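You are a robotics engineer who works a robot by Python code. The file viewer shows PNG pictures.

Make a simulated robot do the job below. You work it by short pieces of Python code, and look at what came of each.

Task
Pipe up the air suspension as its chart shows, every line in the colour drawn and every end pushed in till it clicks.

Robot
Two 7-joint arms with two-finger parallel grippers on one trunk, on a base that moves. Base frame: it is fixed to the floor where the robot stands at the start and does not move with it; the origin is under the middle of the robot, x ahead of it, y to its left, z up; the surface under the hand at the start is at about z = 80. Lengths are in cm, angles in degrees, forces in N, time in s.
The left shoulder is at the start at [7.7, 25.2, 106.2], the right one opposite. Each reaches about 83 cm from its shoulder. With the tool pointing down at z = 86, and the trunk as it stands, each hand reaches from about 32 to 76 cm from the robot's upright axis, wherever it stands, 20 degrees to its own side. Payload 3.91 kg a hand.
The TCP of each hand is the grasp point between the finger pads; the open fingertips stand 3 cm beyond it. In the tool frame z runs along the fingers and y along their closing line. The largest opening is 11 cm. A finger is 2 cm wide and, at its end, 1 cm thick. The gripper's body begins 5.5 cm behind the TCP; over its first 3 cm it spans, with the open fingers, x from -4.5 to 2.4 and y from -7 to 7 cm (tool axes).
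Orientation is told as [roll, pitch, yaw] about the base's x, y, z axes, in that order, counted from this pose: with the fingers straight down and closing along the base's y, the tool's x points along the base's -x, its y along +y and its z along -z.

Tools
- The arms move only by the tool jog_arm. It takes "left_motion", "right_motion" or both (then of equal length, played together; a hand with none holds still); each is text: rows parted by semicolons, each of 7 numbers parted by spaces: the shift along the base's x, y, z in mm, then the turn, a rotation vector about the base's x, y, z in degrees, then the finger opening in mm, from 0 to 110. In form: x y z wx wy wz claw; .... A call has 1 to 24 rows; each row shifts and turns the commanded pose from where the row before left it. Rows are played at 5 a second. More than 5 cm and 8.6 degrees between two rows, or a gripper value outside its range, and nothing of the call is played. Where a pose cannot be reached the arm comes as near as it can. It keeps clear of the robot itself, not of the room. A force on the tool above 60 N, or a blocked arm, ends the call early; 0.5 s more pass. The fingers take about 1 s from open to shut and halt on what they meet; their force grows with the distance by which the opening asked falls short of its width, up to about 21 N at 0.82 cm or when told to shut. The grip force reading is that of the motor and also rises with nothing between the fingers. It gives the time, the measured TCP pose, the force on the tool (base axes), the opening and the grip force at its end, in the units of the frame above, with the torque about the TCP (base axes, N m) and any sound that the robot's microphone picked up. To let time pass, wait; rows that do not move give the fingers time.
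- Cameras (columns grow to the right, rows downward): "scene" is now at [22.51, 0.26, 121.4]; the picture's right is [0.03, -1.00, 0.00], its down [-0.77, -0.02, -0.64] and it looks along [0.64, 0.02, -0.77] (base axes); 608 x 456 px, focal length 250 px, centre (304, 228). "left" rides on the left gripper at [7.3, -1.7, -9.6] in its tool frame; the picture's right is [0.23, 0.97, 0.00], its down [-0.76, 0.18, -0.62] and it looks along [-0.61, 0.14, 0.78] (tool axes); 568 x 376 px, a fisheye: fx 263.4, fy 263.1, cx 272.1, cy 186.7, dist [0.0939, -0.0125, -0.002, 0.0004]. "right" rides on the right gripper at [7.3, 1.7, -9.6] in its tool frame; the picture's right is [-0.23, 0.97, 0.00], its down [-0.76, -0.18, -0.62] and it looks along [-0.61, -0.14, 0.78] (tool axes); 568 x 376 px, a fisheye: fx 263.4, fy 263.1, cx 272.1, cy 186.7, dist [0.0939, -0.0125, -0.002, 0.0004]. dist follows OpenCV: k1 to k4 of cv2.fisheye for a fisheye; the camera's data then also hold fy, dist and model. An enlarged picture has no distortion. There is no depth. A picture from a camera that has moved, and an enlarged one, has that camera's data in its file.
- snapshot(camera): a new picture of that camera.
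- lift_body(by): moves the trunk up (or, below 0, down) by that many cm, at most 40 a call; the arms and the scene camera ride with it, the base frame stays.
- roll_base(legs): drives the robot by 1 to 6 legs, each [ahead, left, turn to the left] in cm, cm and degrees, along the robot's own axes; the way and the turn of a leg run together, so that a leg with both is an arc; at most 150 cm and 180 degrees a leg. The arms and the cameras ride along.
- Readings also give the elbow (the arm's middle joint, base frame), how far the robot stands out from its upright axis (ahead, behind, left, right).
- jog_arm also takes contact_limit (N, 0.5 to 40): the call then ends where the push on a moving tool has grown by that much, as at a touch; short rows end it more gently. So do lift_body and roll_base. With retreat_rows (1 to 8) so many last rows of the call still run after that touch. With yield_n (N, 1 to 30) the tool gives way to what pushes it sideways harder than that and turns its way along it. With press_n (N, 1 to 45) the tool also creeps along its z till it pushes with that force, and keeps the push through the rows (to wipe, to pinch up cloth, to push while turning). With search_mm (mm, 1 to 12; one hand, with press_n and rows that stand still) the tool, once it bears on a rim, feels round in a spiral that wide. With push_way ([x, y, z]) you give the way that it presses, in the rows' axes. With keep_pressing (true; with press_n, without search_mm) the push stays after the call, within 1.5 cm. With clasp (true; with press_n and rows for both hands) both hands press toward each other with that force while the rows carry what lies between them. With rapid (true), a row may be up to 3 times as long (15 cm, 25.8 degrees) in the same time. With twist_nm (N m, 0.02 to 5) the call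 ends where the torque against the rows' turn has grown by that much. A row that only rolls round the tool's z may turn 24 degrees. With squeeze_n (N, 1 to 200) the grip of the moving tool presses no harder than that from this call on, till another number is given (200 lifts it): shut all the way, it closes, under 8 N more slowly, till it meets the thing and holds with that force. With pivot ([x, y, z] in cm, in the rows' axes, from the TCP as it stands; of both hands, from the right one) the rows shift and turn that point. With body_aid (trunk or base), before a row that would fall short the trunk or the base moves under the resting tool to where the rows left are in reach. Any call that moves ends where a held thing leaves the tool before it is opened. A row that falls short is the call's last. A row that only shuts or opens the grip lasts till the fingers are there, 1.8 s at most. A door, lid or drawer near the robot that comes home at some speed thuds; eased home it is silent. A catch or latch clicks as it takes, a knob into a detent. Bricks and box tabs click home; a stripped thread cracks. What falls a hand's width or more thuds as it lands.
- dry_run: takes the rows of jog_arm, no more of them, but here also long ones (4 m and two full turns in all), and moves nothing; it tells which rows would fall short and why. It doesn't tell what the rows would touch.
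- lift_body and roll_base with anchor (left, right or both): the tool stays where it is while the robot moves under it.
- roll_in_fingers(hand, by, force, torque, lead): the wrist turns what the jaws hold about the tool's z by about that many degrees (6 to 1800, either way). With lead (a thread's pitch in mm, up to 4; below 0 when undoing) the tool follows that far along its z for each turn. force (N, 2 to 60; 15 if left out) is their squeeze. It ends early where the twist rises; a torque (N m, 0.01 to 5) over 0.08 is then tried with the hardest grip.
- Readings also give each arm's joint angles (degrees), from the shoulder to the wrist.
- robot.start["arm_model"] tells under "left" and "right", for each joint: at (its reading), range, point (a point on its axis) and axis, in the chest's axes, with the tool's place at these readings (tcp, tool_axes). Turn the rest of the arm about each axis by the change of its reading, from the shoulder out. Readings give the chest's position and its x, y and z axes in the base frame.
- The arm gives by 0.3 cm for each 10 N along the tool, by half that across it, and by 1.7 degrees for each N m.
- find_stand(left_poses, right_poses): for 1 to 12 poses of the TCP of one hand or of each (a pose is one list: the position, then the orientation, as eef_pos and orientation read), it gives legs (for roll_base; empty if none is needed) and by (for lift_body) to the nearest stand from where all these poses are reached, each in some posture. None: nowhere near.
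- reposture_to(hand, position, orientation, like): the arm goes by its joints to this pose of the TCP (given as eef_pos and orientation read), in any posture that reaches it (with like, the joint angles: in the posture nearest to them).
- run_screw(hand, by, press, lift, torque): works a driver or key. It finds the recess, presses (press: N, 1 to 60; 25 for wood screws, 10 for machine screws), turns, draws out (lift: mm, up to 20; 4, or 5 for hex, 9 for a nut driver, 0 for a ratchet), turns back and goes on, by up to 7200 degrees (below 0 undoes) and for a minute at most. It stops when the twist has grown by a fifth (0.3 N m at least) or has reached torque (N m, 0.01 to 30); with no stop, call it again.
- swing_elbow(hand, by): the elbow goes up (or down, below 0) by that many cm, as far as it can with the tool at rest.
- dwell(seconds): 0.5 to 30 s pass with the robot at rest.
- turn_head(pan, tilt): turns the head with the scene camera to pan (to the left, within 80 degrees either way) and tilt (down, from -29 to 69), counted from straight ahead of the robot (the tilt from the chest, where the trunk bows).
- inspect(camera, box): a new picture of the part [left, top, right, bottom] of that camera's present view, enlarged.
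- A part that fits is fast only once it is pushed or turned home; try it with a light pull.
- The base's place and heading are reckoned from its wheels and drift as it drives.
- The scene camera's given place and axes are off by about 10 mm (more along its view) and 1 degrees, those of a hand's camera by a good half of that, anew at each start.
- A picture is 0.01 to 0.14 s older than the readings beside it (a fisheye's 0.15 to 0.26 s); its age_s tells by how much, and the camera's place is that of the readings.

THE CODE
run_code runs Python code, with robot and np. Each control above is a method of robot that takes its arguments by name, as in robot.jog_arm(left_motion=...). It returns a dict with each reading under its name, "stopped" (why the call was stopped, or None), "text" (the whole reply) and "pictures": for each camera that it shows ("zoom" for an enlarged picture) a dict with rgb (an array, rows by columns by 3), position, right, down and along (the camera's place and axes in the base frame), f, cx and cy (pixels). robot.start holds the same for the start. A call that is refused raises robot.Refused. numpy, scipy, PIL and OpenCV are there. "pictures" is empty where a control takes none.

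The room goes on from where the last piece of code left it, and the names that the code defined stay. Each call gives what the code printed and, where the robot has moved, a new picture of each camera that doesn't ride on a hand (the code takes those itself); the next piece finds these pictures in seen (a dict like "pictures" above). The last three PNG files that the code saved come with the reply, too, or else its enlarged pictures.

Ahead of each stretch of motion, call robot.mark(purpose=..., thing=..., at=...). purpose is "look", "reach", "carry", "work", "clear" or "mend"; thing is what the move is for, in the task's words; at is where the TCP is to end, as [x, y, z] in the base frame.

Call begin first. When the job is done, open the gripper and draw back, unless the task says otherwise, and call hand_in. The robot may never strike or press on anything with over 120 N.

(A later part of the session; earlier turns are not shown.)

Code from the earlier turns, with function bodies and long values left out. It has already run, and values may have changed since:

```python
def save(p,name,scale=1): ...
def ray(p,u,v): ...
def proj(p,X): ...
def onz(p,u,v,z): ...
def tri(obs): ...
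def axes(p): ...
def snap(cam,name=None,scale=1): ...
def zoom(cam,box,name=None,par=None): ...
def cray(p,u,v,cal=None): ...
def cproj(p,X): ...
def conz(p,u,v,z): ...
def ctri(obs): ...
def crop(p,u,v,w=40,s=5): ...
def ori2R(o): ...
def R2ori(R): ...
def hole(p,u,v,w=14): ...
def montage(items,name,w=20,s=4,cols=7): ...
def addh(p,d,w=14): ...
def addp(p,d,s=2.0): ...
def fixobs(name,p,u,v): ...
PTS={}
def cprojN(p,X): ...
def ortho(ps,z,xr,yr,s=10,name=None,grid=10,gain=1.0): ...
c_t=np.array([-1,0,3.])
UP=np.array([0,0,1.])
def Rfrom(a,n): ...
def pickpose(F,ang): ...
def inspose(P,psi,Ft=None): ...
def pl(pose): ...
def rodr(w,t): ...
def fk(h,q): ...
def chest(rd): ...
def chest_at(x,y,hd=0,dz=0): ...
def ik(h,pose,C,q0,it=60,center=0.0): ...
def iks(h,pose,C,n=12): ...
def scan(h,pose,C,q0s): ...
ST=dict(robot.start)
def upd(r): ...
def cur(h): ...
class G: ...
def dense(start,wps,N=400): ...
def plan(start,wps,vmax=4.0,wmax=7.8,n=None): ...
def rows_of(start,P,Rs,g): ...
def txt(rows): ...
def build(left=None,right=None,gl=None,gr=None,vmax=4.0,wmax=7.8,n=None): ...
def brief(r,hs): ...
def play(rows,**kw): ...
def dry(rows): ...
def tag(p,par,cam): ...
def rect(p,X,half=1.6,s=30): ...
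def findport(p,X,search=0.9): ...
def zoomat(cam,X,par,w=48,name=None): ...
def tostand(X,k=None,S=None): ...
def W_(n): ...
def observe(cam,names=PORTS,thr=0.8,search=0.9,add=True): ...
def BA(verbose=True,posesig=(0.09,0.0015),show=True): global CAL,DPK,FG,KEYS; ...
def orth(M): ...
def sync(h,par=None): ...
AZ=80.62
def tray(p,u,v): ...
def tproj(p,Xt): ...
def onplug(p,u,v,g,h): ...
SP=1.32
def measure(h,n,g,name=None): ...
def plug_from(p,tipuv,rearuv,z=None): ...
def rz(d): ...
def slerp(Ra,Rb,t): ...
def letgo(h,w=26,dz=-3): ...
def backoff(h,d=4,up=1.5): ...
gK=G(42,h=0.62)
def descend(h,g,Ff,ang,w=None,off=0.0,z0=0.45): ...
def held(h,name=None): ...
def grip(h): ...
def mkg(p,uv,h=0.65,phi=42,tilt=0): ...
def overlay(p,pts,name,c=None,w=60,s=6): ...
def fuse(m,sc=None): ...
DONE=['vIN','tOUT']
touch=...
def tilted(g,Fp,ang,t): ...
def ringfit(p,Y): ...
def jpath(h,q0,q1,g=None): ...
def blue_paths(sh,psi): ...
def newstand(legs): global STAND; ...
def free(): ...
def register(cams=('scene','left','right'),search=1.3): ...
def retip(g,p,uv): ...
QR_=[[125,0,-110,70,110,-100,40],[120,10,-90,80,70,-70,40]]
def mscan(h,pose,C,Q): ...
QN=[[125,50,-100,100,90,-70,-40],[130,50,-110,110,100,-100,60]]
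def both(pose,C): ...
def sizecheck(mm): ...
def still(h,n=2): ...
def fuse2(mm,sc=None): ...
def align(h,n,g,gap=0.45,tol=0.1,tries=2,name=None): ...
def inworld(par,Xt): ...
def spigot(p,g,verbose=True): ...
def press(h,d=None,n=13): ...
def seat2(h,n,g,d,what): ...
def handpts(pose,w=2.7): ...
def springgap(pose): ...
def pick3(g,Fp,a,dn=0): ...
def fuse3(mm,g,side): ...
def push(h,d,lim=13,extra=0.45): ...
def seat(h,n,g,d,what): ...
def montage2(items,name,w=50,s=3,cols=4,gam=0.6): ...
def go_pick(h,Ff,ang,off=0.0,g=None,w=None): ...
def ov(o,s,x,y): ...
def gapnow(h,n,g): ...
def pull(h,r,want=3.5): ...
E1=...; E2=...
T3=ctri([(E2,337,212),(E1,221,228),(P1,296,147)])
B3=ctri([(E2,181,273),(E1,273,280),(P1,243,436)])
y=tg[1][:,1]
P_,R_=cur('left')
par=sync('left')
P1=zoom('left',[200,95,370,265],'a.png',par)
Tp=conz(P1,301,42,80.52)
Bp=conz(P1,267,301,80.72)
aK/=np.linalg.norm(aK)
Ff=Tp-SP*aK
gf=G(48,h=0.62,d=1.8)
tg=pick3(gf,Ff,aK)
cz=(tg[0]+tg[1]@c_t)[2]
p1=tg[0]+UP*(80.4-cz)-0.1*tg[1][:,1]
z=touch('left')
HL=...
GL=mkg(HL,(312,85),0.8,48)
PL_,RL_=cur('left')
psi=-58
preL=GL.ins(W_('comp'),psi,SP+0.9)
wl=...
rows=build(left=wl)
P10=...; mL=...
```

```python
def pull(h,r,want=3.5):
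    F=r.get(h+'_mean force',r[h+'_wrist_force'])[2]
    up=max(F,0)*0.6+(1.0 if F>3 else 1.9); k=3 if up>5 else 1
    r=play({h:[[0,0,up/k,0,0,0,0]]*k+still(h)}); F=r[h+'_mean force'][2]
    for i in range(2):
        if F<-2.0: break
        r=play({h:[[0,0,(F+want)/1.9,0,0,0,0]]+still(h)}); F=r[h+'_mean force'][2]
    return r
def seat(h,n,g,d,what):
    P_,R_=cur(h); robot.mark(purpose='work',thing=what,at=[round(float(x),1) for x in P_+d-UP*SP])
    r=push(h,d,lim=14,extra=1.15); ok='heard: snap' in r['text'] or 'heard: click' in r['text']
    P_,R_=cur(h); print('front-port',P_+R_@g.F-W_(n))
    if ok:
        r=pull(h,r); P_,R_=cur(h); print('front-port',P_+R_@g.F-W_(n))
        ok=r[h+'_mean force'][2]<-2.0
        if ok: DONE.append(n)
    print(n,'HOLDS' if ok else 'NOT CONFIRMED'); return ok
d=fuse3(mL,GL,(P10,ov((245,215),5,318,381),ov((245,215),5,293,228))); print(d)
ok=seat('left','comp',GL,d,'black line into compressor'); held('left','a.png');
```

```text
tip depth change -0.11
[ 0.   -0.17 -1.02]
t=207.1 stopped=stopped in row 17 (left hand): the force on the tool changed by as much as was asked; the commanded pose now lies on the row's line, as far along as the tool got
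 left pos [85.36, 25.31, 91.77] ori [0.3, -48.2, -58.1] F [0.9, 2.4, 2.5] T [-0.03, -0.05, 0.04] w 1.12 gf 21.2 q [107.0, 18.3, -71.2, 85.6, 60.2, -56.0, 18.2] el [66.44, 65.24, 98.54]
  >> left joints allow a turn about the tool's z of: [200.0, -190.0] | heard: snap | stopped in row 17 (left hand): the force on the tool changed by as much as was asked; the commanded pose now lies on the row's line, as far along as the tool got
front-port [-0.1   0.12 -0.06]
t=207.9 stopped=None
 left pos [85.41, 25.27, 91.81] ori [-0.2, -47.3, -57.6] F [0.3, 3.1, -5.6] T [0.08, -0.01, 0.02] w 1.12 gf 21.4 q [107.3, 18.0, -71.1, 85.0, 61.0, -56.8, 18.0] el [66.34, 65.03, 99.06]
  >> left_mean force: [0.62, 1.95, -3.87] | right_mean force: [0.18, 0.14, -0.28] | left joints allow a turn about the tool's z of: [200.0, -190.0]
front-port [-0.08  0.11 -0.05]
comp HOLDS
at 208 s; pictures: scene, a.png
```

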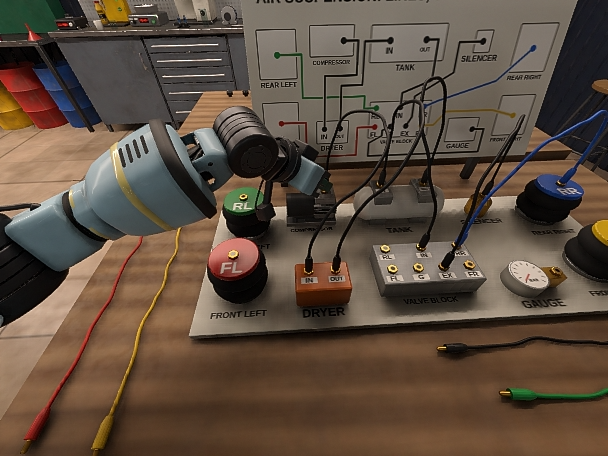

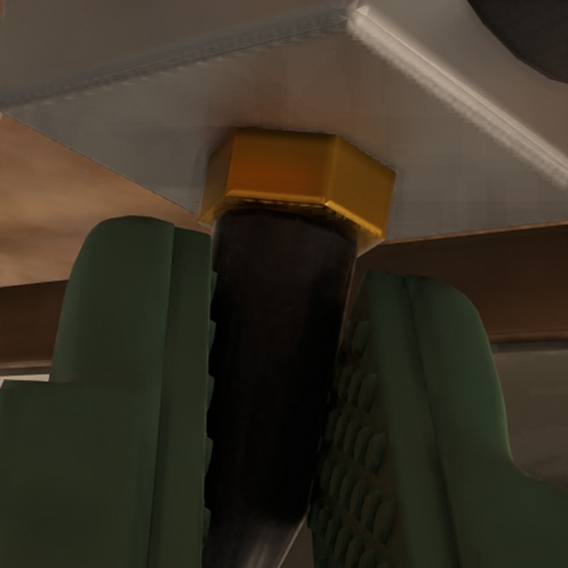

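```python
ps=snap('scene'); E1=zoom('scene',[60,381,160,456],'a.png',ps)
for phi in (44,50,56):
    g=G(phi); r=robot.find_stand(right_poses=[pl(g.pick([52.2,59.3,AZ],175)),pl(g.pick([52.2,59.3,AZ],175,5))]); print(phi,r['legs'],r['by'])
r=robot.find_stand(right_poses=[pl(G(50).pick([52.2,59.3,AZ],175))],left_poses=[pl(tilted(gK,[95,56,86],-6,50))]); print(r['legs'],r['by'])
QN2=QN+[[120,30,-95,70,65,-75,-110]]
for st_ in ((22,52,0),(24,50,0),(24,54,-5),(22,56,-8),(22,50,5)):
    C=chest_at(*st_); print(st_,scan('right',G(50).pick([52.2,59.3,AZ],178),C,QR_),[mscan('left',tilted(gK,F_,-30,55),C,QN2) for F_ in ([95,56,86],[94,62,86],[93,68,86])])
```

```text
44 [[0.0, 7.5, 0.0], [0.0, 0.0, 15.0]] 0.0
50 [[0.0, 7.5, 0.0], [0.0, 0.0, 15.0]] 0.0
56 [[0.0, 7.5, 0.0], [0.0, 0.0, 15.0]] 0.0
[[7.5, 7.5, 0.0]] 0.0
(22, 52, 0) (24, array([109.,   2., -90.,  88., 117., -91.,  88.]), array([62., 28., 99.])) [-1, -1, -1]
(24, 50, 0) (22, array([108.,  -1., -89.,  89., 116., -90.,  91.]), array([64., 28., 98.])) [-1, -1, 3]
(24, 54, -5) (23, array([109.,   0., -91.,  90., 117., -91.,  87.]), array([62., 28., 99.])) [-1, -1, 0]
(22, 56, -8) (22, array([111.,  -1., -92.,  86., 118., -93.,  82.]), array([ 59.,  29., 100.])) [-1, -1, 0]
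(22, 50, 5) (26, array([108.,   6., -89.,  90., 116., -89.,  91.]), array([64., 28., 98.])) [-1, -1, -1]
at 208 s; pictures: scene, a.png
```

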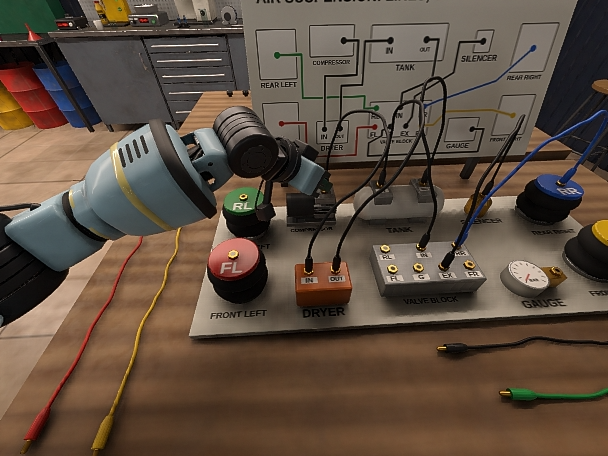

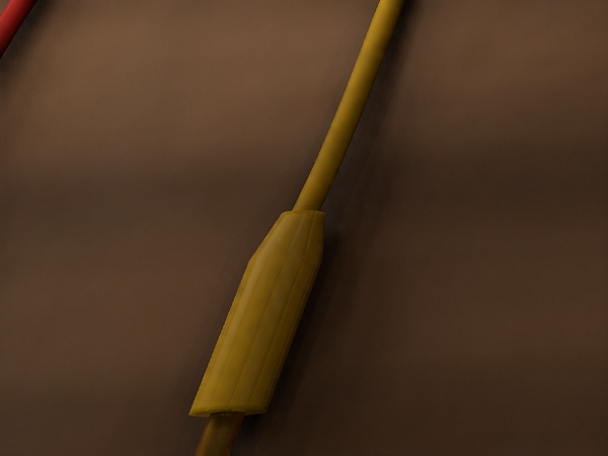

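```python
print(plug_from(E1,(207,470),(308,213)))
robot.mark(purpose='clear',thing='black line at compressor',at=pl(backoff('left'))[:3]); letgo('left',w=27,dz=-1.5)
bl=backoff('left',4,3)
wl=[bl,(np.array([80,40,101.]),ori2R([0,-25,-85])),(np.array([78,50,100.]),ori2R([0,5,-125]))]
rows=build(left=wl)
if dry(rows):
    play(rows)
    robot.mark(purpose='reach',thing='yellow line',at=pl(G(48).pick([52.2,59.3,AZ],175))[:3])
    newstand([[-5.4,19.8,0]])
    it=register(search=1.3)
    ps=snap('scene'); ortho([ps],AZ,(42,115),(5,80),s=10,name='c.png',gain=1.4)
```

```text
len 4.03
(array([52.59, 59.2 , 80.62]), np.float64(172.8916337423018))
t=208.7 stopped=None
 left pos [85.54, 25.05, 92.13] ori [0.3, -47.8, -58.0] F [1.2, -0.2, 0.3] T [0.03, -0.03, 0.02] w 2.69 gf 0.0 q [107.4, 17.9, -71.2, 85.2, 60.5, -56.6, 18.2] el [66.56, 64.88, 98.97]
  >> left joints allow a turn about the tool's z of: [200.0, -190.0]
dry 14 rows: every row is in reach
t=211.8 stopped=None
 left pos [77.86, 50.26, 99.88] ori [-0.3, 4.8, -125.1] F [0.4, -1.2, -0.1] T [0.02, -0.01, 0.0] w 2.69 gf 0.0 q [133.2, 38.0, -84.4, 96.8, 96.5, -104.3, -55.6] el [64.25, 76.21, 112.15]
  >> left joints allow a turn about the tool's z of: [110.0, -230.0]
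t=214.5 stopped=None
 left pos [76.33, 69.97, 99.83] ori [-0.4, 4.7, -125.5] F [0.4, 0.5, 0.7] T [-0.03, 0.0, 0.01] w 2.69 gf 0.1 q [133.2, 37.9, -84.3, 96.7, 96.5, -104.3, -55.4] el [62.81, 96.06, 112.32]
 right pos [42.39, 8.35, 97.8] ori [-0.1, -5.1, 10.1] F [0.6, 0.1, -0.2] T [0.03, -0.02, 0.01] w 2.58 gf 0.2 q [144.7, 103.3, -88.0, 129.7, 101.1, -106.6, 7.7] el [13.0, 1.89, 104.71]
[20.25, 59.87, -10.4] [59.1, 31.1, 50.2, 64.7]
scene sFL 0.89 [ 0.06 -0.12]; scene sRL 0.9 [ 0.07 -0.17]; scene vFL 0.88 [-0.05 -0.22]; scene vG 0.89 [-0.06 -0.23]; scene vFR 0.9 [-0.08 -0.26]; scene vRL 0.88 [-0.03 -0.22]; 

right sFR 0.91 [-0.09 -0.17]; right gau 0.91 [-0.11 -0.09]; 
stand 4 [-0.23 -0.1 ] -0.74 n 8 err med/max 0.05 0.07
at 214 s; pictures: scene, c.png
```

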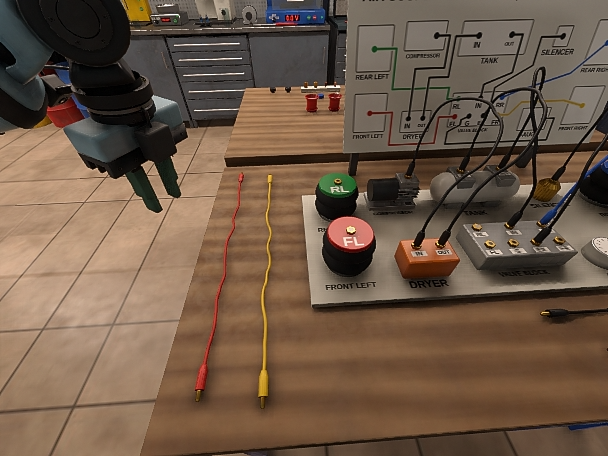

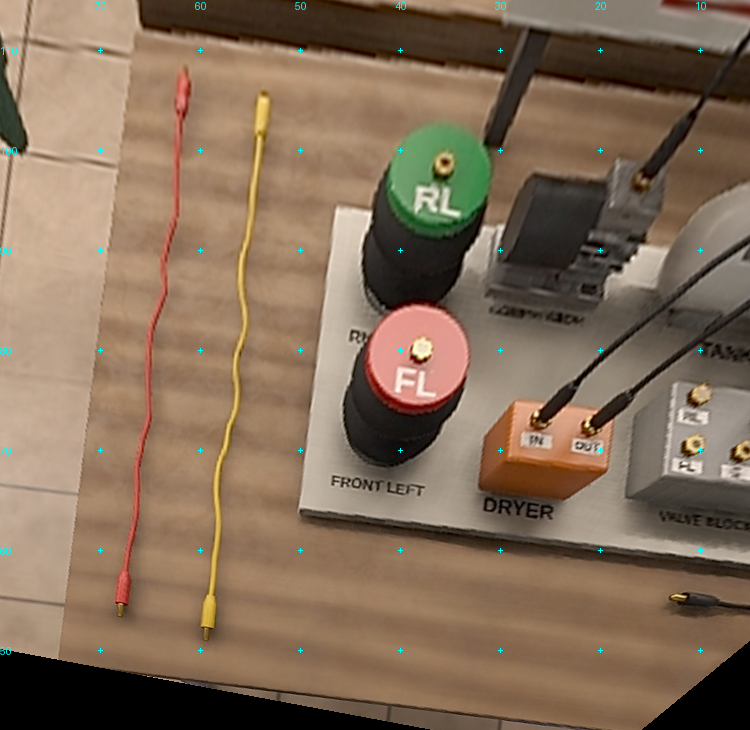

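```python
E1=zoomat('scene',[53,59.3,AZ],ps,w=40,name='b.png')
g48=G(48,h=0.62,d=1.8)
F0=np.array([52.45,59.3,AZ]); hov=g48.pick(F0,175,5)
PR_,RR_=cur('right')
wr=[(np.array([48,38,96.]),slerp(RR_,hov[1],0.25)),(np.array([53,55,92.]),slerp(RR_,hov[1],0.75)),hov]
wl=[(np.array([87,72,95.]),ori2R([0,25,-160]))]
rows=build(left=wl,right=wr,gr=27); 
for h in rows: rows[h]+=[[0,0,0,0,0,0,rows[h][-1][6]]]*2
print(springgap(g48.pick(F0,175)))
if dry(build(left=wl,right=wr+[g48.pick(F0,175)])):
    play(rows); par=sync('right'); P1=zoomat('right',F0+[0.8,0,0],par,w=60,name='a.png')
```

```text
{'sFL': np.float64(6.5), 'sRL': np.float64(16.1), 'sFR': np.float64(69.3), 'sRR': np.float64(72.0), 'table': np.float64(4.1)}
dry 17 rows: every row is in reach
t=218.1 stopped=None
 left pos [86.97, 72.01, 94.9] ori [0.2, 24.9, -159.7] F [-0.6, 0.4, 0.3] T [0.01, 0.01, -0.01] w 2.69 gf 0.1 q [129.9, 37.2, -91.9, 90.6, 71.5, -89.8, -96.4] el [63.33, 95.61, 110.29]
 right pos [55.25, 58.86, 87.85] ori [-0.4, 42.2, -5.2] F [-0.6, 0.1, 1.0] T [-0.02, -0.01, 0.04] w 2.58 gf 0.1 q [121.5, 1.7, -97.5, 85.6, 131.2, -92.3, 76.5] el [56.29, 29.46, 105.66]
  >> left_mean force: [0.27, -0.29, -0.09] | right_mean force: [-0.04, 0.25, -0.25] | left joints allow a turn about the tool's z of: [70.0, -280.0] | right joints allow a turn about the tool's z of: [120.0, -260.0]
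at 218 s; pictures: scene, b.png, a.png
```

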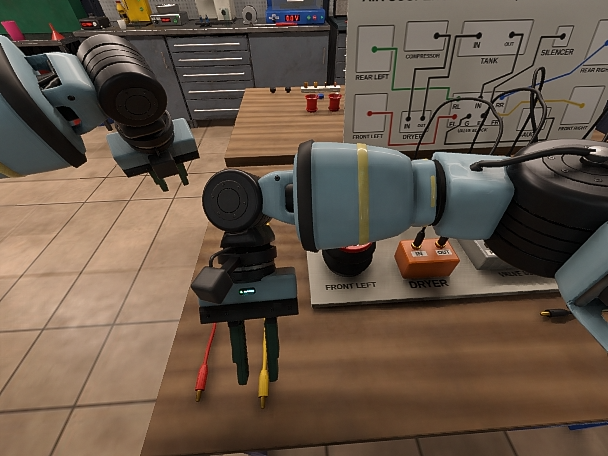

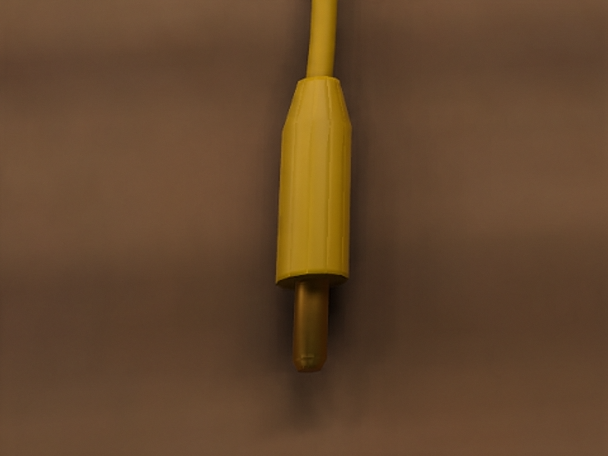

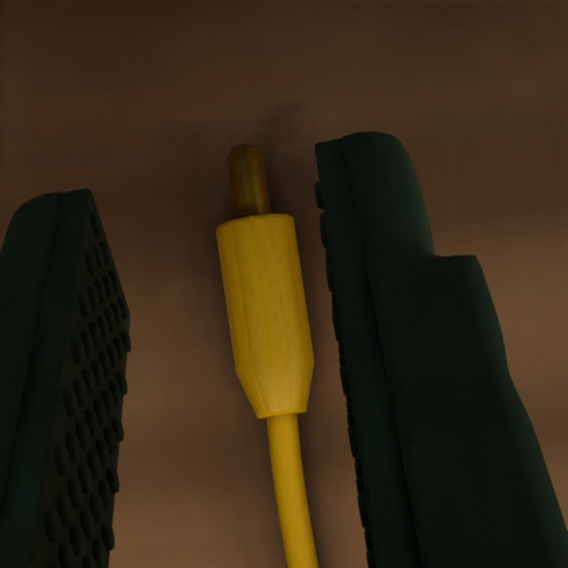

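```python
Ff,ang=plug_from(P1,(244,146),(282,414)); print(Ff,ang, ctri([(P1,244,146),(E1,309,368)]))
HR=go_pick('right',Ff,ang,g=g48)
```

```text
len 4.51
[52.03 59.19 80.62] 173.72585127384247 (array([50.84, 59.35, 81.05]), array([0., 0.]))
dry 3 rows: every row is in reach
t=219.1 stopped=None
 right pos [55.33, 59.07, 83.5] ori [0.4, 42.1, -5.8] F [-0.4, 0.2, 0.1] T [0.01, 0.01, 0.01] w 2.58 gf 0.1 q [118.1, 1.3, -100.7, 84.1, 128.3, -88.8, 74.2] el [56.35, 29.82, 103.73]
  >> right joints allow a turn about the tool's z of: [120.0, -250.0]
t=221.1 stopped=stopped in row 8 (right hand): the force on the tool changed by as much as was asked; the commanded pose now lies on the row's line, as far along as the tool got
 right pos [55.41, 58.99, 82.77] ori [0.4, 42.0, -5.9] F [0.2, -0.8, -0.3] T [-0.01, -0.03, 0.01] w 2.58 gf 0.1 q [117.5, 1.4, -100.9, 83.7, 127.7, -88.7, 73.8] el [56.07, 29.79, 103.37]
  >> right joints allow a turn about the tool's z of: [120.0, -250.0] | stopped in row 8 (right hand): the force on the tool changed by as much as was asked; the commanded pose now lies on the row's line, as far along as the tool got
corner [54.15 59.14 79.87]
t=221.9 stopped=None
 right pos [55.41, 58.98, 82.76] ori [0.4, 42.1, -5.8] F [0.0, 0.7, 0.5] T [-0.02, -0.03, 0.02] w 1.17 gf 21.0 q [117.5, 1.4, -100.9, 83.7, 127.7, -88.7, 73.8] el [56.07, 29.79, 103.37]
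  >> right joints allow a turn about the tool's z of: [120.0, -250.0]
at 222 s; pictures: scene, b.png, a.png
```

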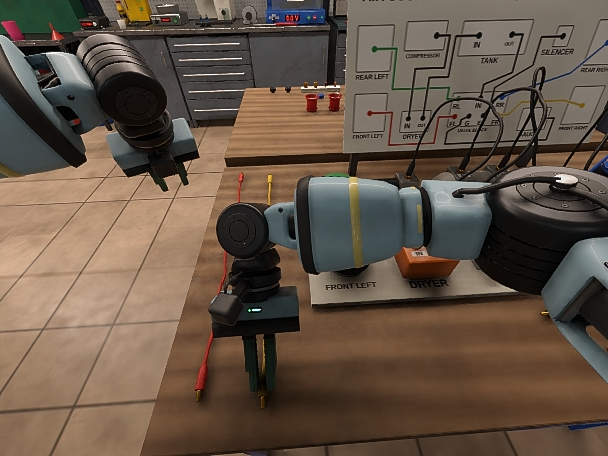

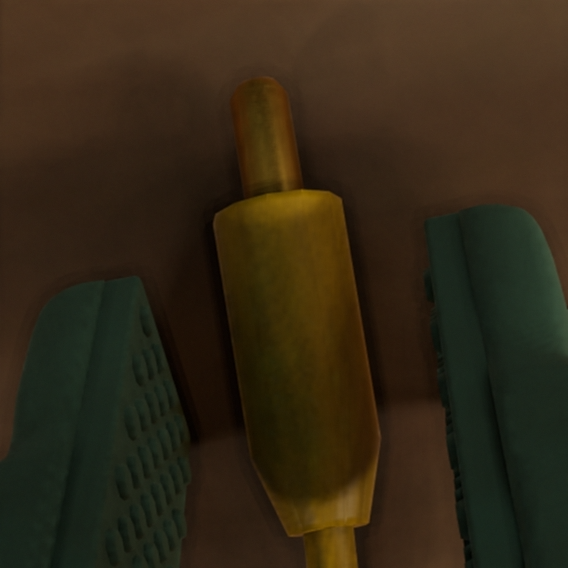

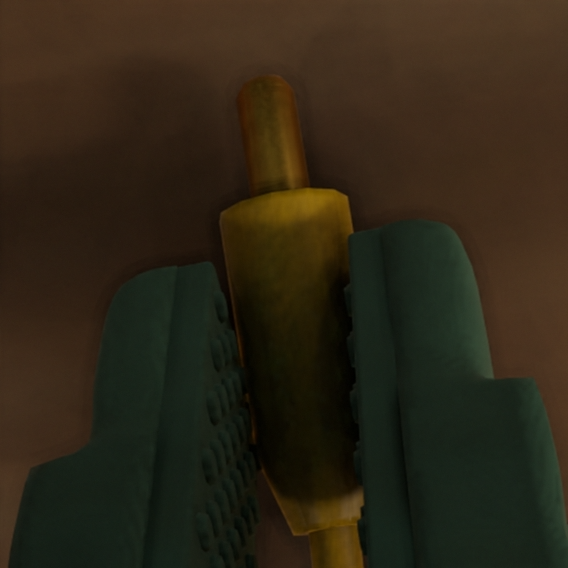

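```python
GR=mkg(HR,(263,78),0.75,48)
wr=[tilted(GR,Ff+[0.5,0,3],ang,8),tilted(GR,[52,56,87],ang+5,68)]
rows=build(right=wr); rows['right']+=still('right')
if dry(rows):
    robot.mark(purpose='carry',thing='yellow line',at=pl(wr[-1])[:3]); play(rows)
    par=snap('left','b.png',1.5); E2=zoomat('left',[93,55,AZ],par,w=60,name='a.png')
```

```text
tip tool [2.   0.06 4.69] along 3.36
dry 12 rows: right hand would fall short: row 10 (row 10: the arm would meet the robot's body; short by 0.6 cm and 3.0 degrees; the last pose is in reach with the trunk moved by 5.0 cm; with body_aid the robot looks for a place from which the rows are in reach)
at 222 s; pictures: scene
```

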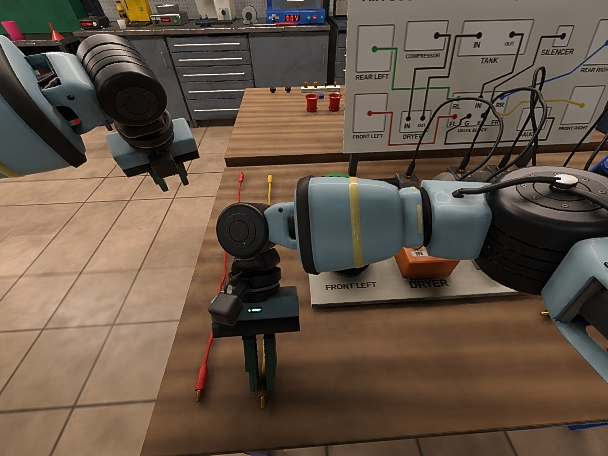

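```python
for F_,t_ in (([49,50,86],48),([50,48,86],50),([51,50,86],45),([52,46,86],50)):
    wr=[tilted(GR,Ff+[0,-0.5,3],ang,8),tilted(GR,F_,ang+14,t_)]
    rows=build(right=wr); rows['right']+=still('right')
    if dry(rows):
        robot.mark(purpose='carry',thing='yellow line',at=pl(wr[-1])[:3]); play(rows)
        par=snap('left','b.png',1.5); E2=zoomat('left',[95,55,AZ],par,w=60,name='a.png'); break
```

```text
dry 10 rows: every row is in reach
t=224.4 stopped=None
 right pos [49.6, 50.15, 90.04] ori [0.0, -6.1, 7.8] F [0.5, -0.1, -0.5] T [0.04, -0.01, 0.02] w 1.17 gf 21.1 q [142.3, 18.6, -100.8, 136.6, 94.3, -74.1, 98.1] el [52.16, 20.28, 117.13]
  >> left_mean force: [-0.08, -0.18, 0.23] | right_mean force: [0.03, 0.07, -0.12] | right joints allow a turn about the tool's z of: [70.0, -270.0]
at 225 s; pictures: scene, b.png, a.png
```

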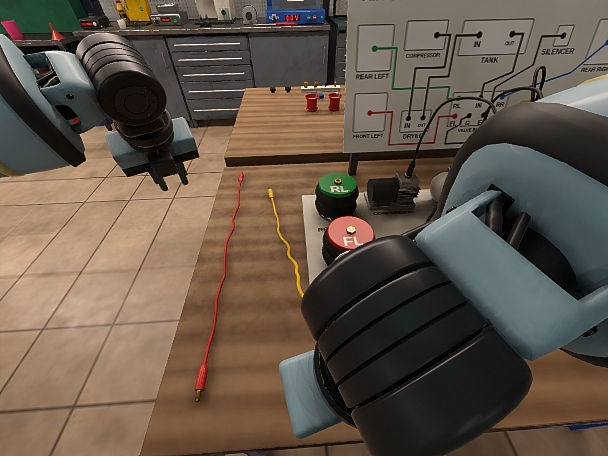

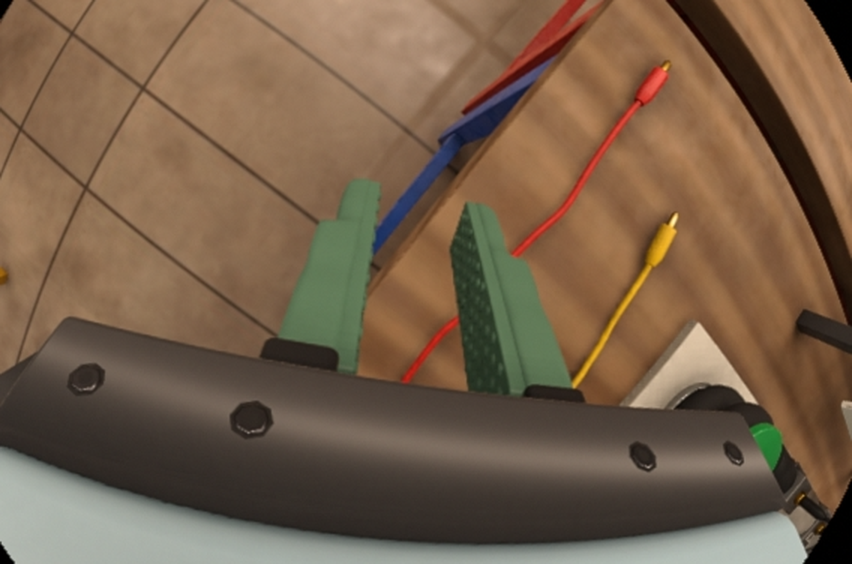

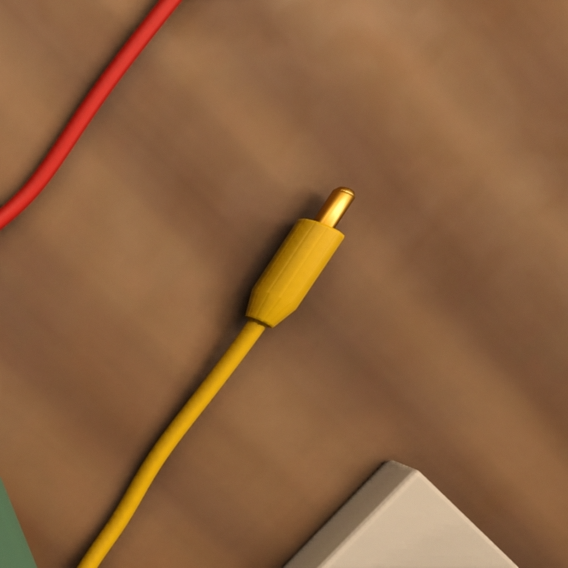

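```python
Ff,ang=plug_from(E2,(346,190),(258,321)); print(Ff,ang,springgap(gK.pick(Ff,ang)))
hov=gK.pick(Ff,ang,4.5); PL_,RL_=cur('left')
wl=[(hov[0]+[-1.5,4,3],slerp(RL_,hov[1],0.7)),hov]
rows=build(left=wl); rows['left']+=still('left')
if dry(build(left=wl+[gK.pick(Ff,ang)])):
    robot.mark(purpose='reach',thing='yellow line, far end',at=pl(gK.pick(Ff,ang))[:3]); play(rows)
    par=sync('left'); P1=zoomat('left',Ff-[0.8,0,0],par,w=60,name='a.png')
```

```text
len 4.45
[97.72 54.28 80.62] 3.753273214615747 {'sFL': np.float64(5.5), 'sRL': np.float64(2.0), 'sFR': np.float64(67.2), 'sRR': np.float64(66.4), 'table': np.float64(3.2)}
dry 8 rows: every row is in reach
t=226.5 stopped=None
 left pos [94.53, 54.07, 87.5] ori [0.3, 48.0, -176.1] F [-0.2, -0.4, 0.1] T [-0.05, -0.01, 0.02] w 2.69 gf 0.0 q [121.1, 9.8, -100.5, 66.2, 44.7, -68.5, -95.3] el [65.61, 79.88, 105.27]
  >> left_mean force: [0.11, -0.26, 0.41] | right_mean force: [-0.15, -0.01, -0.13] | left joints allow a turn about the tool's z of: [90.0, -320.0]
at 227 s; pictures: scene, a.png
```

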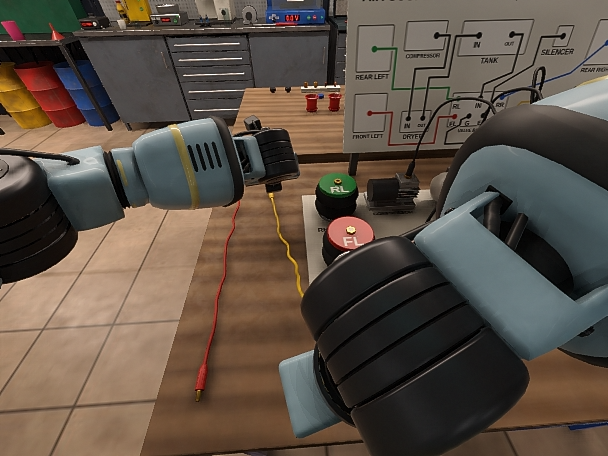

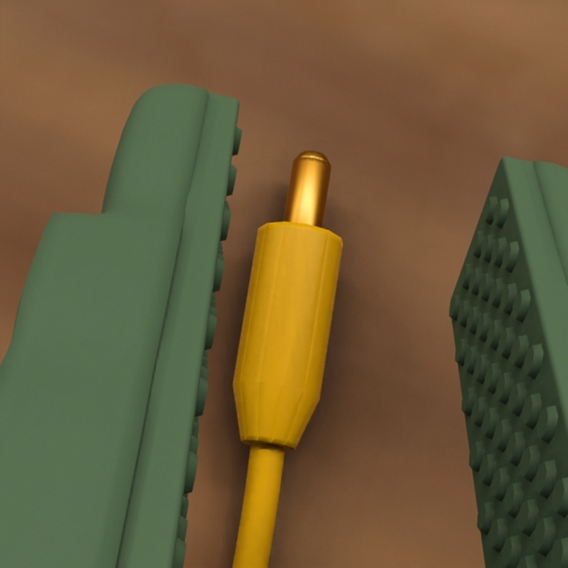

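```python
Ff,ang=plug_from(P1,(313,154),(268,442)); print(Ff,ang)
HL=go_pick('left',Ff,ang)
```

```text
len 4.47
[97.84 54.32 80.62] 4.039392820455363
dry 3 rows: every row is in reach
t=227.7 stopped=None
 left pos [94.71, 54.19, 83.23] ori [-0.2, 48.1, -175.9] F [0.0, 0.7, -0.5] T [0.02, -0.02, -0.03] w 2.69 gf 0.0 q [116.9, 8.2, -101.9, 62.5, 41.3, -65.9, -93.4] el [65.36, 79.07, 102.71]
  >> left joints allow a turn about the tool's z of: [90.0, -320.0]
t=229.3 stopped=stopped in row 5 (left hand): the force on the tool changed by as much as was asked; the commanded pose now lies on the row's line, as far along as the tool got
 left pos [94.68, 54.01, 82.77] ori [-0.2, 48.2, -175.8] F [0.5, 1.0, 0.5] T [-0.02, -0.07, 0.04] w 2.69 gf 0.1 q [116.5, 8.0, -101.9, 62.2, 40.9, -65.7, -93.2] el [65.26, 78.78, 102.39]
  >> left joints allow a turn about the tool's z of: [90.0, -310.0] | stopped in row 5 (left hand): the force on the tool changed by as much as was asked; the commanded pose now lies on the row's line, as far along as the tool got
corner [96.24 54.14 80.02]
t=230.0 stopped=None
 left pos [94.44, 54.14, 82.68] ori [-0.2, 48.2, -175.9] F [0.9, -0.1, 0.4] T [-0.01, 0.02, -0.01] w 1.16 gf 20.8 q [116.5, 8.1, -102.0, 62.8, 40.8, -66.0, -92.9] el [65.44, 78.87, 102.86]
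  >> left joints allow a turn about the tool's z of: [90.0, -310.0]
at 230 s; pictures: scene, b.png, a.png
```

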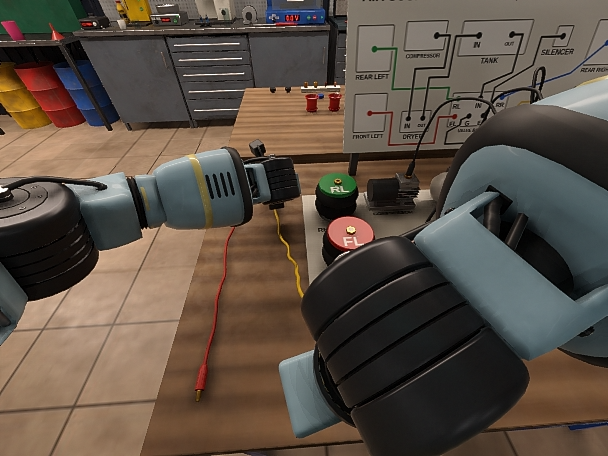

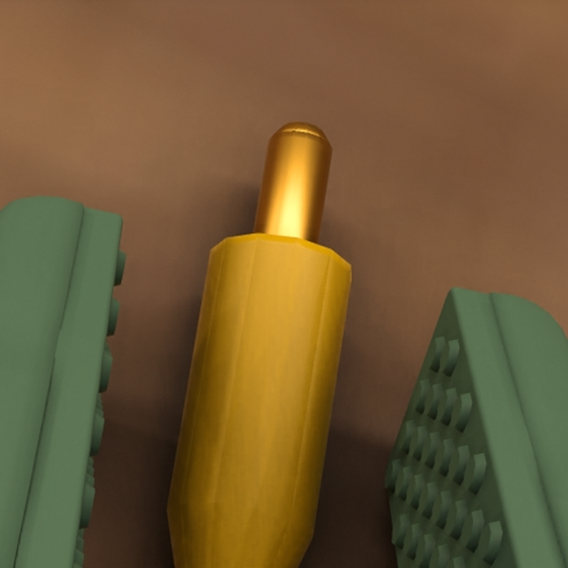

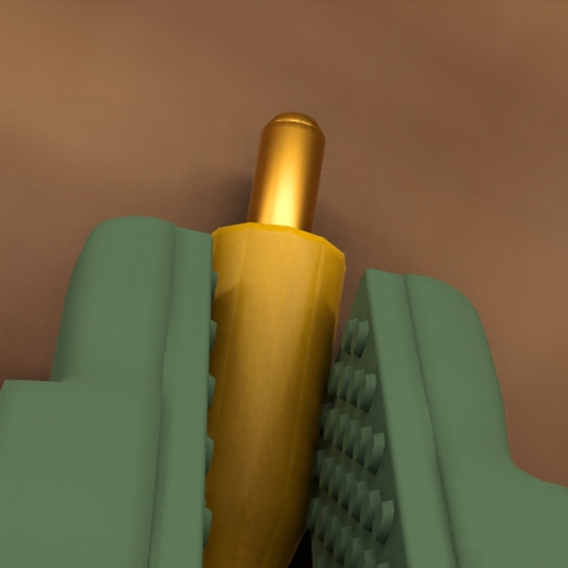

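```python
GL=mkg(HL,(296,116),0.75)
PL_,RL_=cur('left'); PR_,RR_=cur('right')
tl=(np.array([61,72,96.]),ori2R([0,-25,-60])); tr=(np.array([54,36,95.]),ori2R([0,-30,20]))
wl=[(PL_+[-1.5,0.5,5],slerp(RL_,tl[1],0.08)),(np.array([80,65,97.]),slerp(RL_,tl[1],0.5)),tl]
wr=[(PR_+[0.5,-1,1],slerp(RR_,tr[1],0.1)),(np.array([52,44,94.]),slerp(RR_,tr[1],0.5)),tr]
rows=build(left=wl,right=wr)
if dry(rows):
    robot.mark(purpose='carry',thing='yellow line to front right spring and valve block FR',at=pl(GR.ins(PTS['sFR'],25))[:3]); play(rows)
    bx,by,bh=ST['robot x, y, heading']
    def fromstand(pose,S):
        Rz=rz(bh-S[2]); return Rz@(pose[0]-[S[0],S[1],0])+[bx,by,0],Rz@pose[1]
    P1w=lambda n: tostand(PTS[n],1)
    for S in ((10,-3,0),(10,-8,0),(8,-12,0)):
        for psi in (10,0):
            wl=[fromstand(p,S) for p in (GL.ins(P1w('vFR')+[-6,0,0],psi,6),GL.ins(P1w('vFR'),psi,2.5),GL.ins(P1w('vFR'),psi,-0.8))]
            wr=[fromstand(p,S) for p in (GR.ins(P1w('sFR')+[-4,-2,0],30,5),GR.ins(P1w('sFR'),30,2.5),GR.ins(P1w('sFR'),30,-0.8))]
            print(S,psi,end=' '); dry(build(left=wl,right=wr))
```

```text
tip tool [ 1.52 -0.03  4.68] along 2.93
dry 18 rows: right hand would fall short: row 9, 10, 11, 12, 13, 14, 15, 16, 17 (row 9: joint 4 at its end (1 is at the shoulder); short by 0.7 cm and 1.0 degrees; the last pose is in reach with the trunk moved by -15.0 cm; with body_aid the robot looks for a place from which the rows are in reach)
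at 230 s; pictures: scene
```

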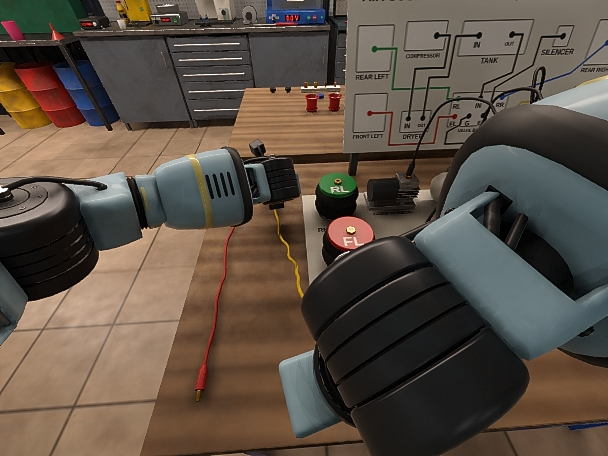

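```python
tl=(np.array([62,73,95.]),ori2R([0,-12,-70])); tr=(np.array([54.5,38,94.]),ori2R([0,-10,35]))
wl=[(PL_+[-1.5,0.5,5],slerp(RL_,tl[1],0.08)),(np.array([80,65,96.]),slerp(RL_,tl[1],0.5)),tl]
wr=[tr]
rows=build(left=wl,right=wr)
if dry(rows):
    robot.mark(purpose='carry',thing='yellow line to front right spring and valve block FR',at=pl(GR.ins(PTS['sFR'],25))[:3]); play(rows)
    bx,by,bh=ST['robot x, y, heading']
    def fromstand(pose,S):
        bx,by,bh=ST['robot x, y, heading']; Rz=rz(bh-S[2]); return Rz@(pose[0]-[S[0],S[1],0])+[bx,by,0],Rz@pose[1]
    P1w=lambda n: tostand(PTS[n],1)
    for S in ((10,-3,0),(10,-8,0),(8,-12,0)):
        for psi in (10,0):
            wl=[fromstand(p,S) for p in (GL.ins(P1w('vFR')+[-6,0,0],psi,6),GL.ins(P1w('vFR'),psi,2.5),GL.ins(P1w('vFR'),psi,-0.8))]
            wr=[fromstand(p,S) for p in (GR.ins(P1w('sFR')+[-4,-2,0],30,5),GR.ins(P1w('sFR'),30,2.5),GR.ins(P1w('sFR'),30,-0.8))]
            print(S,psi,end=' '); dry(build(left=wl,right=wr))
```

```text
dry 17 rows: every row is in reach
t=233.8 stopped=None
 left pos [62.06, 73.05, 95.12] ori [0.0, -12.0, -70.1] F [-0.4, -0.4, -0.3] T [-0.01, 0.0, 0.02] w 1.16 gf 21.0 q [119.0, 59.5, -71.3, 135.5, 97.1, -90.8, 17.0] el [56.3, 106.42, 106.56]
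 right pos [54.38, 38.08, 93.99] ori [0.1, -9.8, 34.9] F [-0.2, -0.4, 0.4] T [-0.04, 0.04, 0.0] w 1.17 gf 21.3 q [142.9, 47.9, -99.0, 136.3, 98.0, -77.3, 42.2] el [41.61, 7.16, 114.85]
  >> left joints allow a turn about the tool's z of: [190.0, -150.0] | right joints allow a turn about the tool's z of: [130.0, -210.0]
(10, -3, 0) 10 dry 14 rows: every row is in reach
(10, -3, 0) 0 dry 13 rows: every row is in reach
(10, -8, 0) 10 dry 14 rows: every row is in reach
(10, -8, 0) 0 dry 13 rows: every row is in reach
(8, -12, 0) 10 dry 14 rows: every row is in reach
(8, -12, 0) 0 dry 13 rows: every row is in reach
at 234 s; pictures: scene
```

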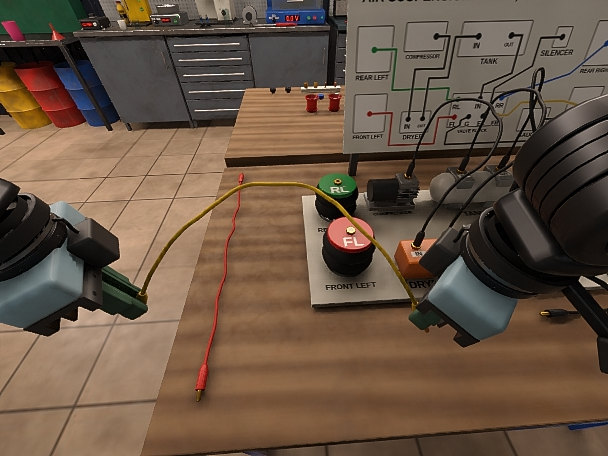

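```python
def dry2(S,wl,wr,lab):
    print(S,lab,end=' '); rows=build(left=[fromstand(p,S) for p in wl],right=[fromstand(p,S) for p in wr]); 
    n=len(rows['left']); return dry(rows)
for S in ((10,-3,0),(10,-7,0),(12,-3,0)):
    dry2(S,[gK.pick([48.8,6.3,AZ],84,5),gK.pick([48.8,6.3,AZ],84)],[(np.array([45,-45,95.]),ori2R([0,10,60]))],'green L')
    dry2(S,[tilted(gK,[48,0,86],96,50)],[g48.pick([43,-46.5,AZ],-96,5),g48.pick([43,-46.5,AZ],-96)],'green R')
    dry2(S,[(np.array([62,48,100.]),ori2R([0,-25,-40])),gK.ins(P1w('sRL'),-35,3),gK.ins(P1w('sRL'),-35,-0.8)],[g48.ins(P1w('vRL')+[-8,0,0],0,5),g48.ins(P1w('vRL'),0,-0.8)],'green ins')
```

```text
(10, -3, 0) green L dry 12 rows: every row is in reach
(10, -3, 0) green R dry 12 rows: every row is in reach
(10, -3, 0) green ins dry 18 rows: right hand would fall short: row 14 (row 14: the arm would meet the robot's body; short by 2.6 cm and 5.0 degrees; no clear posture reaches the last pose from here; it does with the base 7.1 cm ahead and 7.1 to the left; it does with the tool turned by [9.0, 9.0, 8.0] degrees about the base axes; with body_aid the robot looks for a place from which the rows are in reach)
(10, -7, 0) green L dry 12 rows: every row is in reach
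(10, -7, 0) green R dry 11 rows: every row is in reach
(10, -7, 0) green ins dry 19 rows: right hand would fall short: row 13, 14, 15 (row 13: the arm would meet the robot's body; short by 3.0 cm and 6.0 degrees; no clear posture reaches the last pose from here; it does with the base 0.0 cm ahead and 10.0 to the left; it does with the tool turned by [20.0, -4.0, 22.0] degrees about the base axes; with body_aid the robot looks for a place from which the rows are in reach)
(12, -3, 0) green L dry 12 rows: every row is in reach
(12, -3, 0) green R dry 12 rows: every row is in reach
(12, -3, 0) green ins dry 17 rows: right hand would fall short: row 13 (row 13: the arm would meet the robot's body; short by 2.4 cm and 6.0 degrees; no clear posture reaches the last pose from here; it does with the base 7.1 cm ahead and 7.1 to the left; it does with the tool turned by [9.0, 9.0, 8.0] degrees about the base axes; with body_aid the robot looks for a place from which the rows are in reach)
at 234 s; pictures: scene
```

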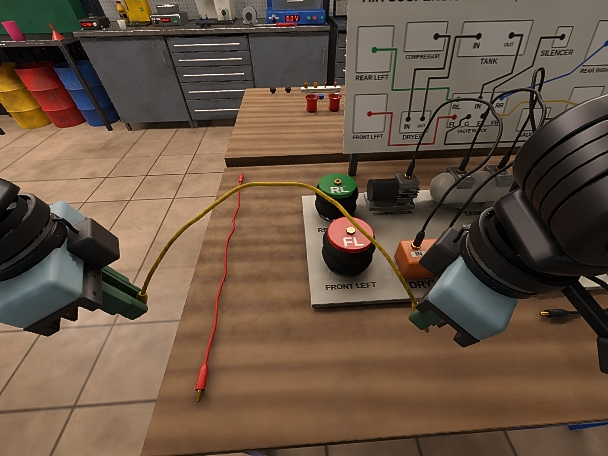

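```python
g52=G(52,h=0.62,d=1.88)
for S in ((11,3,0),(11,7,0),(13,5,0)):
    dry2(S,[GL.ins(P1w('vFR')+[-6,0,0],5,5),GL.ins(P1w('vFR'),5,2.5),GL.ins(P1w('vFR'),5,-0.8)],[GR.ins(P1w('sFR')+[-4,-2,0],30,5),GR.ins(P1w('sFR'),30,-0.8)],'yellow')
    dry2(S,[g52.pick([48.8,6.3,AZ],84,4.5),g52.pick([48.8,6.3,AZ],84)],[(np.array([45,-45,95.]),ori2R([0,10,60]))],'green L')
    dry2(S,[tilted(gK,[48,0,86],96,50)],[gK.pick([43,-46.5,AZ],-96,5),gK.pick([43,-46.5,AZ],-96)],'green R')
    dry2(S,[(np.array([62,48,100.]),ori2R([0,-25,-40])),gK.ins(P1w('sRL'),-35,3),gK.ins(P1w('sRL'),-35,-0.8)],[gK.ins(P1w('vRL')+[-7,0,0],15,4),gK.ins(P1w('vRL'),0,2.5),gK.ins(P1w('vRL'),0,-0.8)],'green ins')
    dry2(S,[gK.ins(P1w('vG')+[-6,0,0],-10,5),gK.ins(P1w('vG'),-10,-0.8)],[gK.ins(P1w('gau')+[-4,-2,0],30,5),gK.ins(P1w('gau'),30,-0.8)],'K1 ins')
```

```text
(11, 3, 0) yellow dry 13 rows: every row is in reach
(11, 3, 0) green L dry 11 rows: every row is in reach
(11, 3, 0) green R dry 13 rows: every row is in reach
(11, 3, 0) green ins dry 16 rows: every row is in reach
(11, 3, 0) K1 ins dry 11 rows: every row is in reach
(11, 7, 0) yellow dry 13 rows: every row is in reach
(11, 7, 0) green L dry 11 rows: every row is in reach
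(11, 7, 0) green R dry 14 rows: right hand would fall short: row 10 (row 10: joint 1, 6 at its end (1 is at the shoulder); short by 0.5 cm and 1.0 degrees; another posture of the arm reaches the last pose; with body_aid the robot looks for a place from which the rows are in reach)
(11, 7, 0) green ins dry 15 rows: every row is in reach
(11, 7, 0) K1 ins dry 11 rows: every row is in reach
(13, 5, 0) yellow dry 13 rows: every row is in reach
(13, 5, 0) green L dry 11 rows: every row is in reach
(13, 5, 0) green R dry 14 rows: right hand would fall short: row 10, 11 (row 10: joint 1, 6 at its end (1 is at the shoulder); short by 1.9 cm and 6.0 degrees; another posture of the arm reaches the last pose; with body_aid the robot looks for a place from which the rows are in reach)
(13, 5, 0) green ins dry 15 rows: every row is in reach
(13, 5, 0) K1 ins dry 11 rows: every row is in reach
at 234 s; pictures: scene
```

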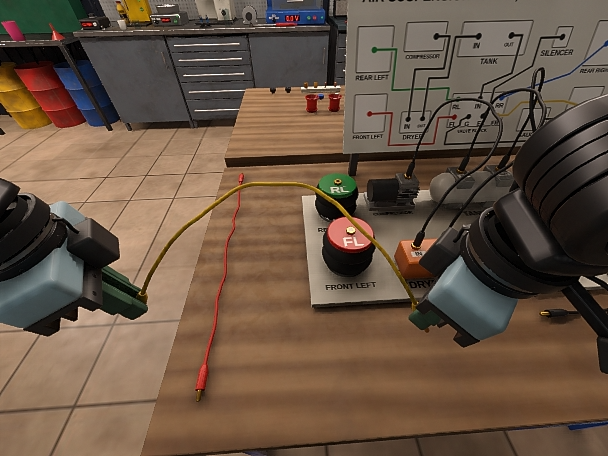

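```python
newstand([[-4.1,-57.0,10.4]])
upd(robot.dwell(seconds=0.5))
it=register(search=1.5); montage(it,'a.png',w=30,s=2,cols=10)
snap('left','b.png',1.5); snap('right','c.png',1.5);
```

```text
t=239.3 stopped=None
 left pos [49.88, 24.24, 95.11] ori [0.0, -12.1, -60.2] F [0.4, 0.3, -0.5] T [-0.03, 0.03, 0.02] w 1.16 gf 20.8 q [119.1, 59.4, -71.3, 135.4, 97.1, -90.9, 16.8] el [38.51, 56.43, 106.49]
 right pos [48.48, -11.38, 94.11] ori [0.1, -9.8, 44.9] F [0.3, 0.1, -0.9] T [0.01, 0.01, -0.02] w 1.17 gf 21.2 q [142.9, 47.9, -99.0, 136.3, 98.0, -77.3, 42.2] el [41.37, -44.11, 114.83]
[10.91, 3.91, -0.6] [44.1, 31.1, 59.4, 54.7]
scene sFL 0.91 [ 0.32 -0.89]; scene sRL 0.91 [ 0.3  -0.97]; scene vFL 0.9 [ 0.19 -0.85]; scene vG 0.9 [ 0.17 -0.84]; scene vFR 0.9 [ 0.12 -0.83]; scene vRL 0.91 [ 0.19 -0.87]; 
left sRL 0.9 [ 0.31 -0.94]; 
right sFR 0.89 [-0.14 -0.82]; right gau 0.89 [-0.07 -0.8 ]; 
stand 5 [-0.09 -0.95] -1.11 n 9 err med/max 0.02 0.04
at 240 s; pictures: scene, a.png, b.png, c.png
```

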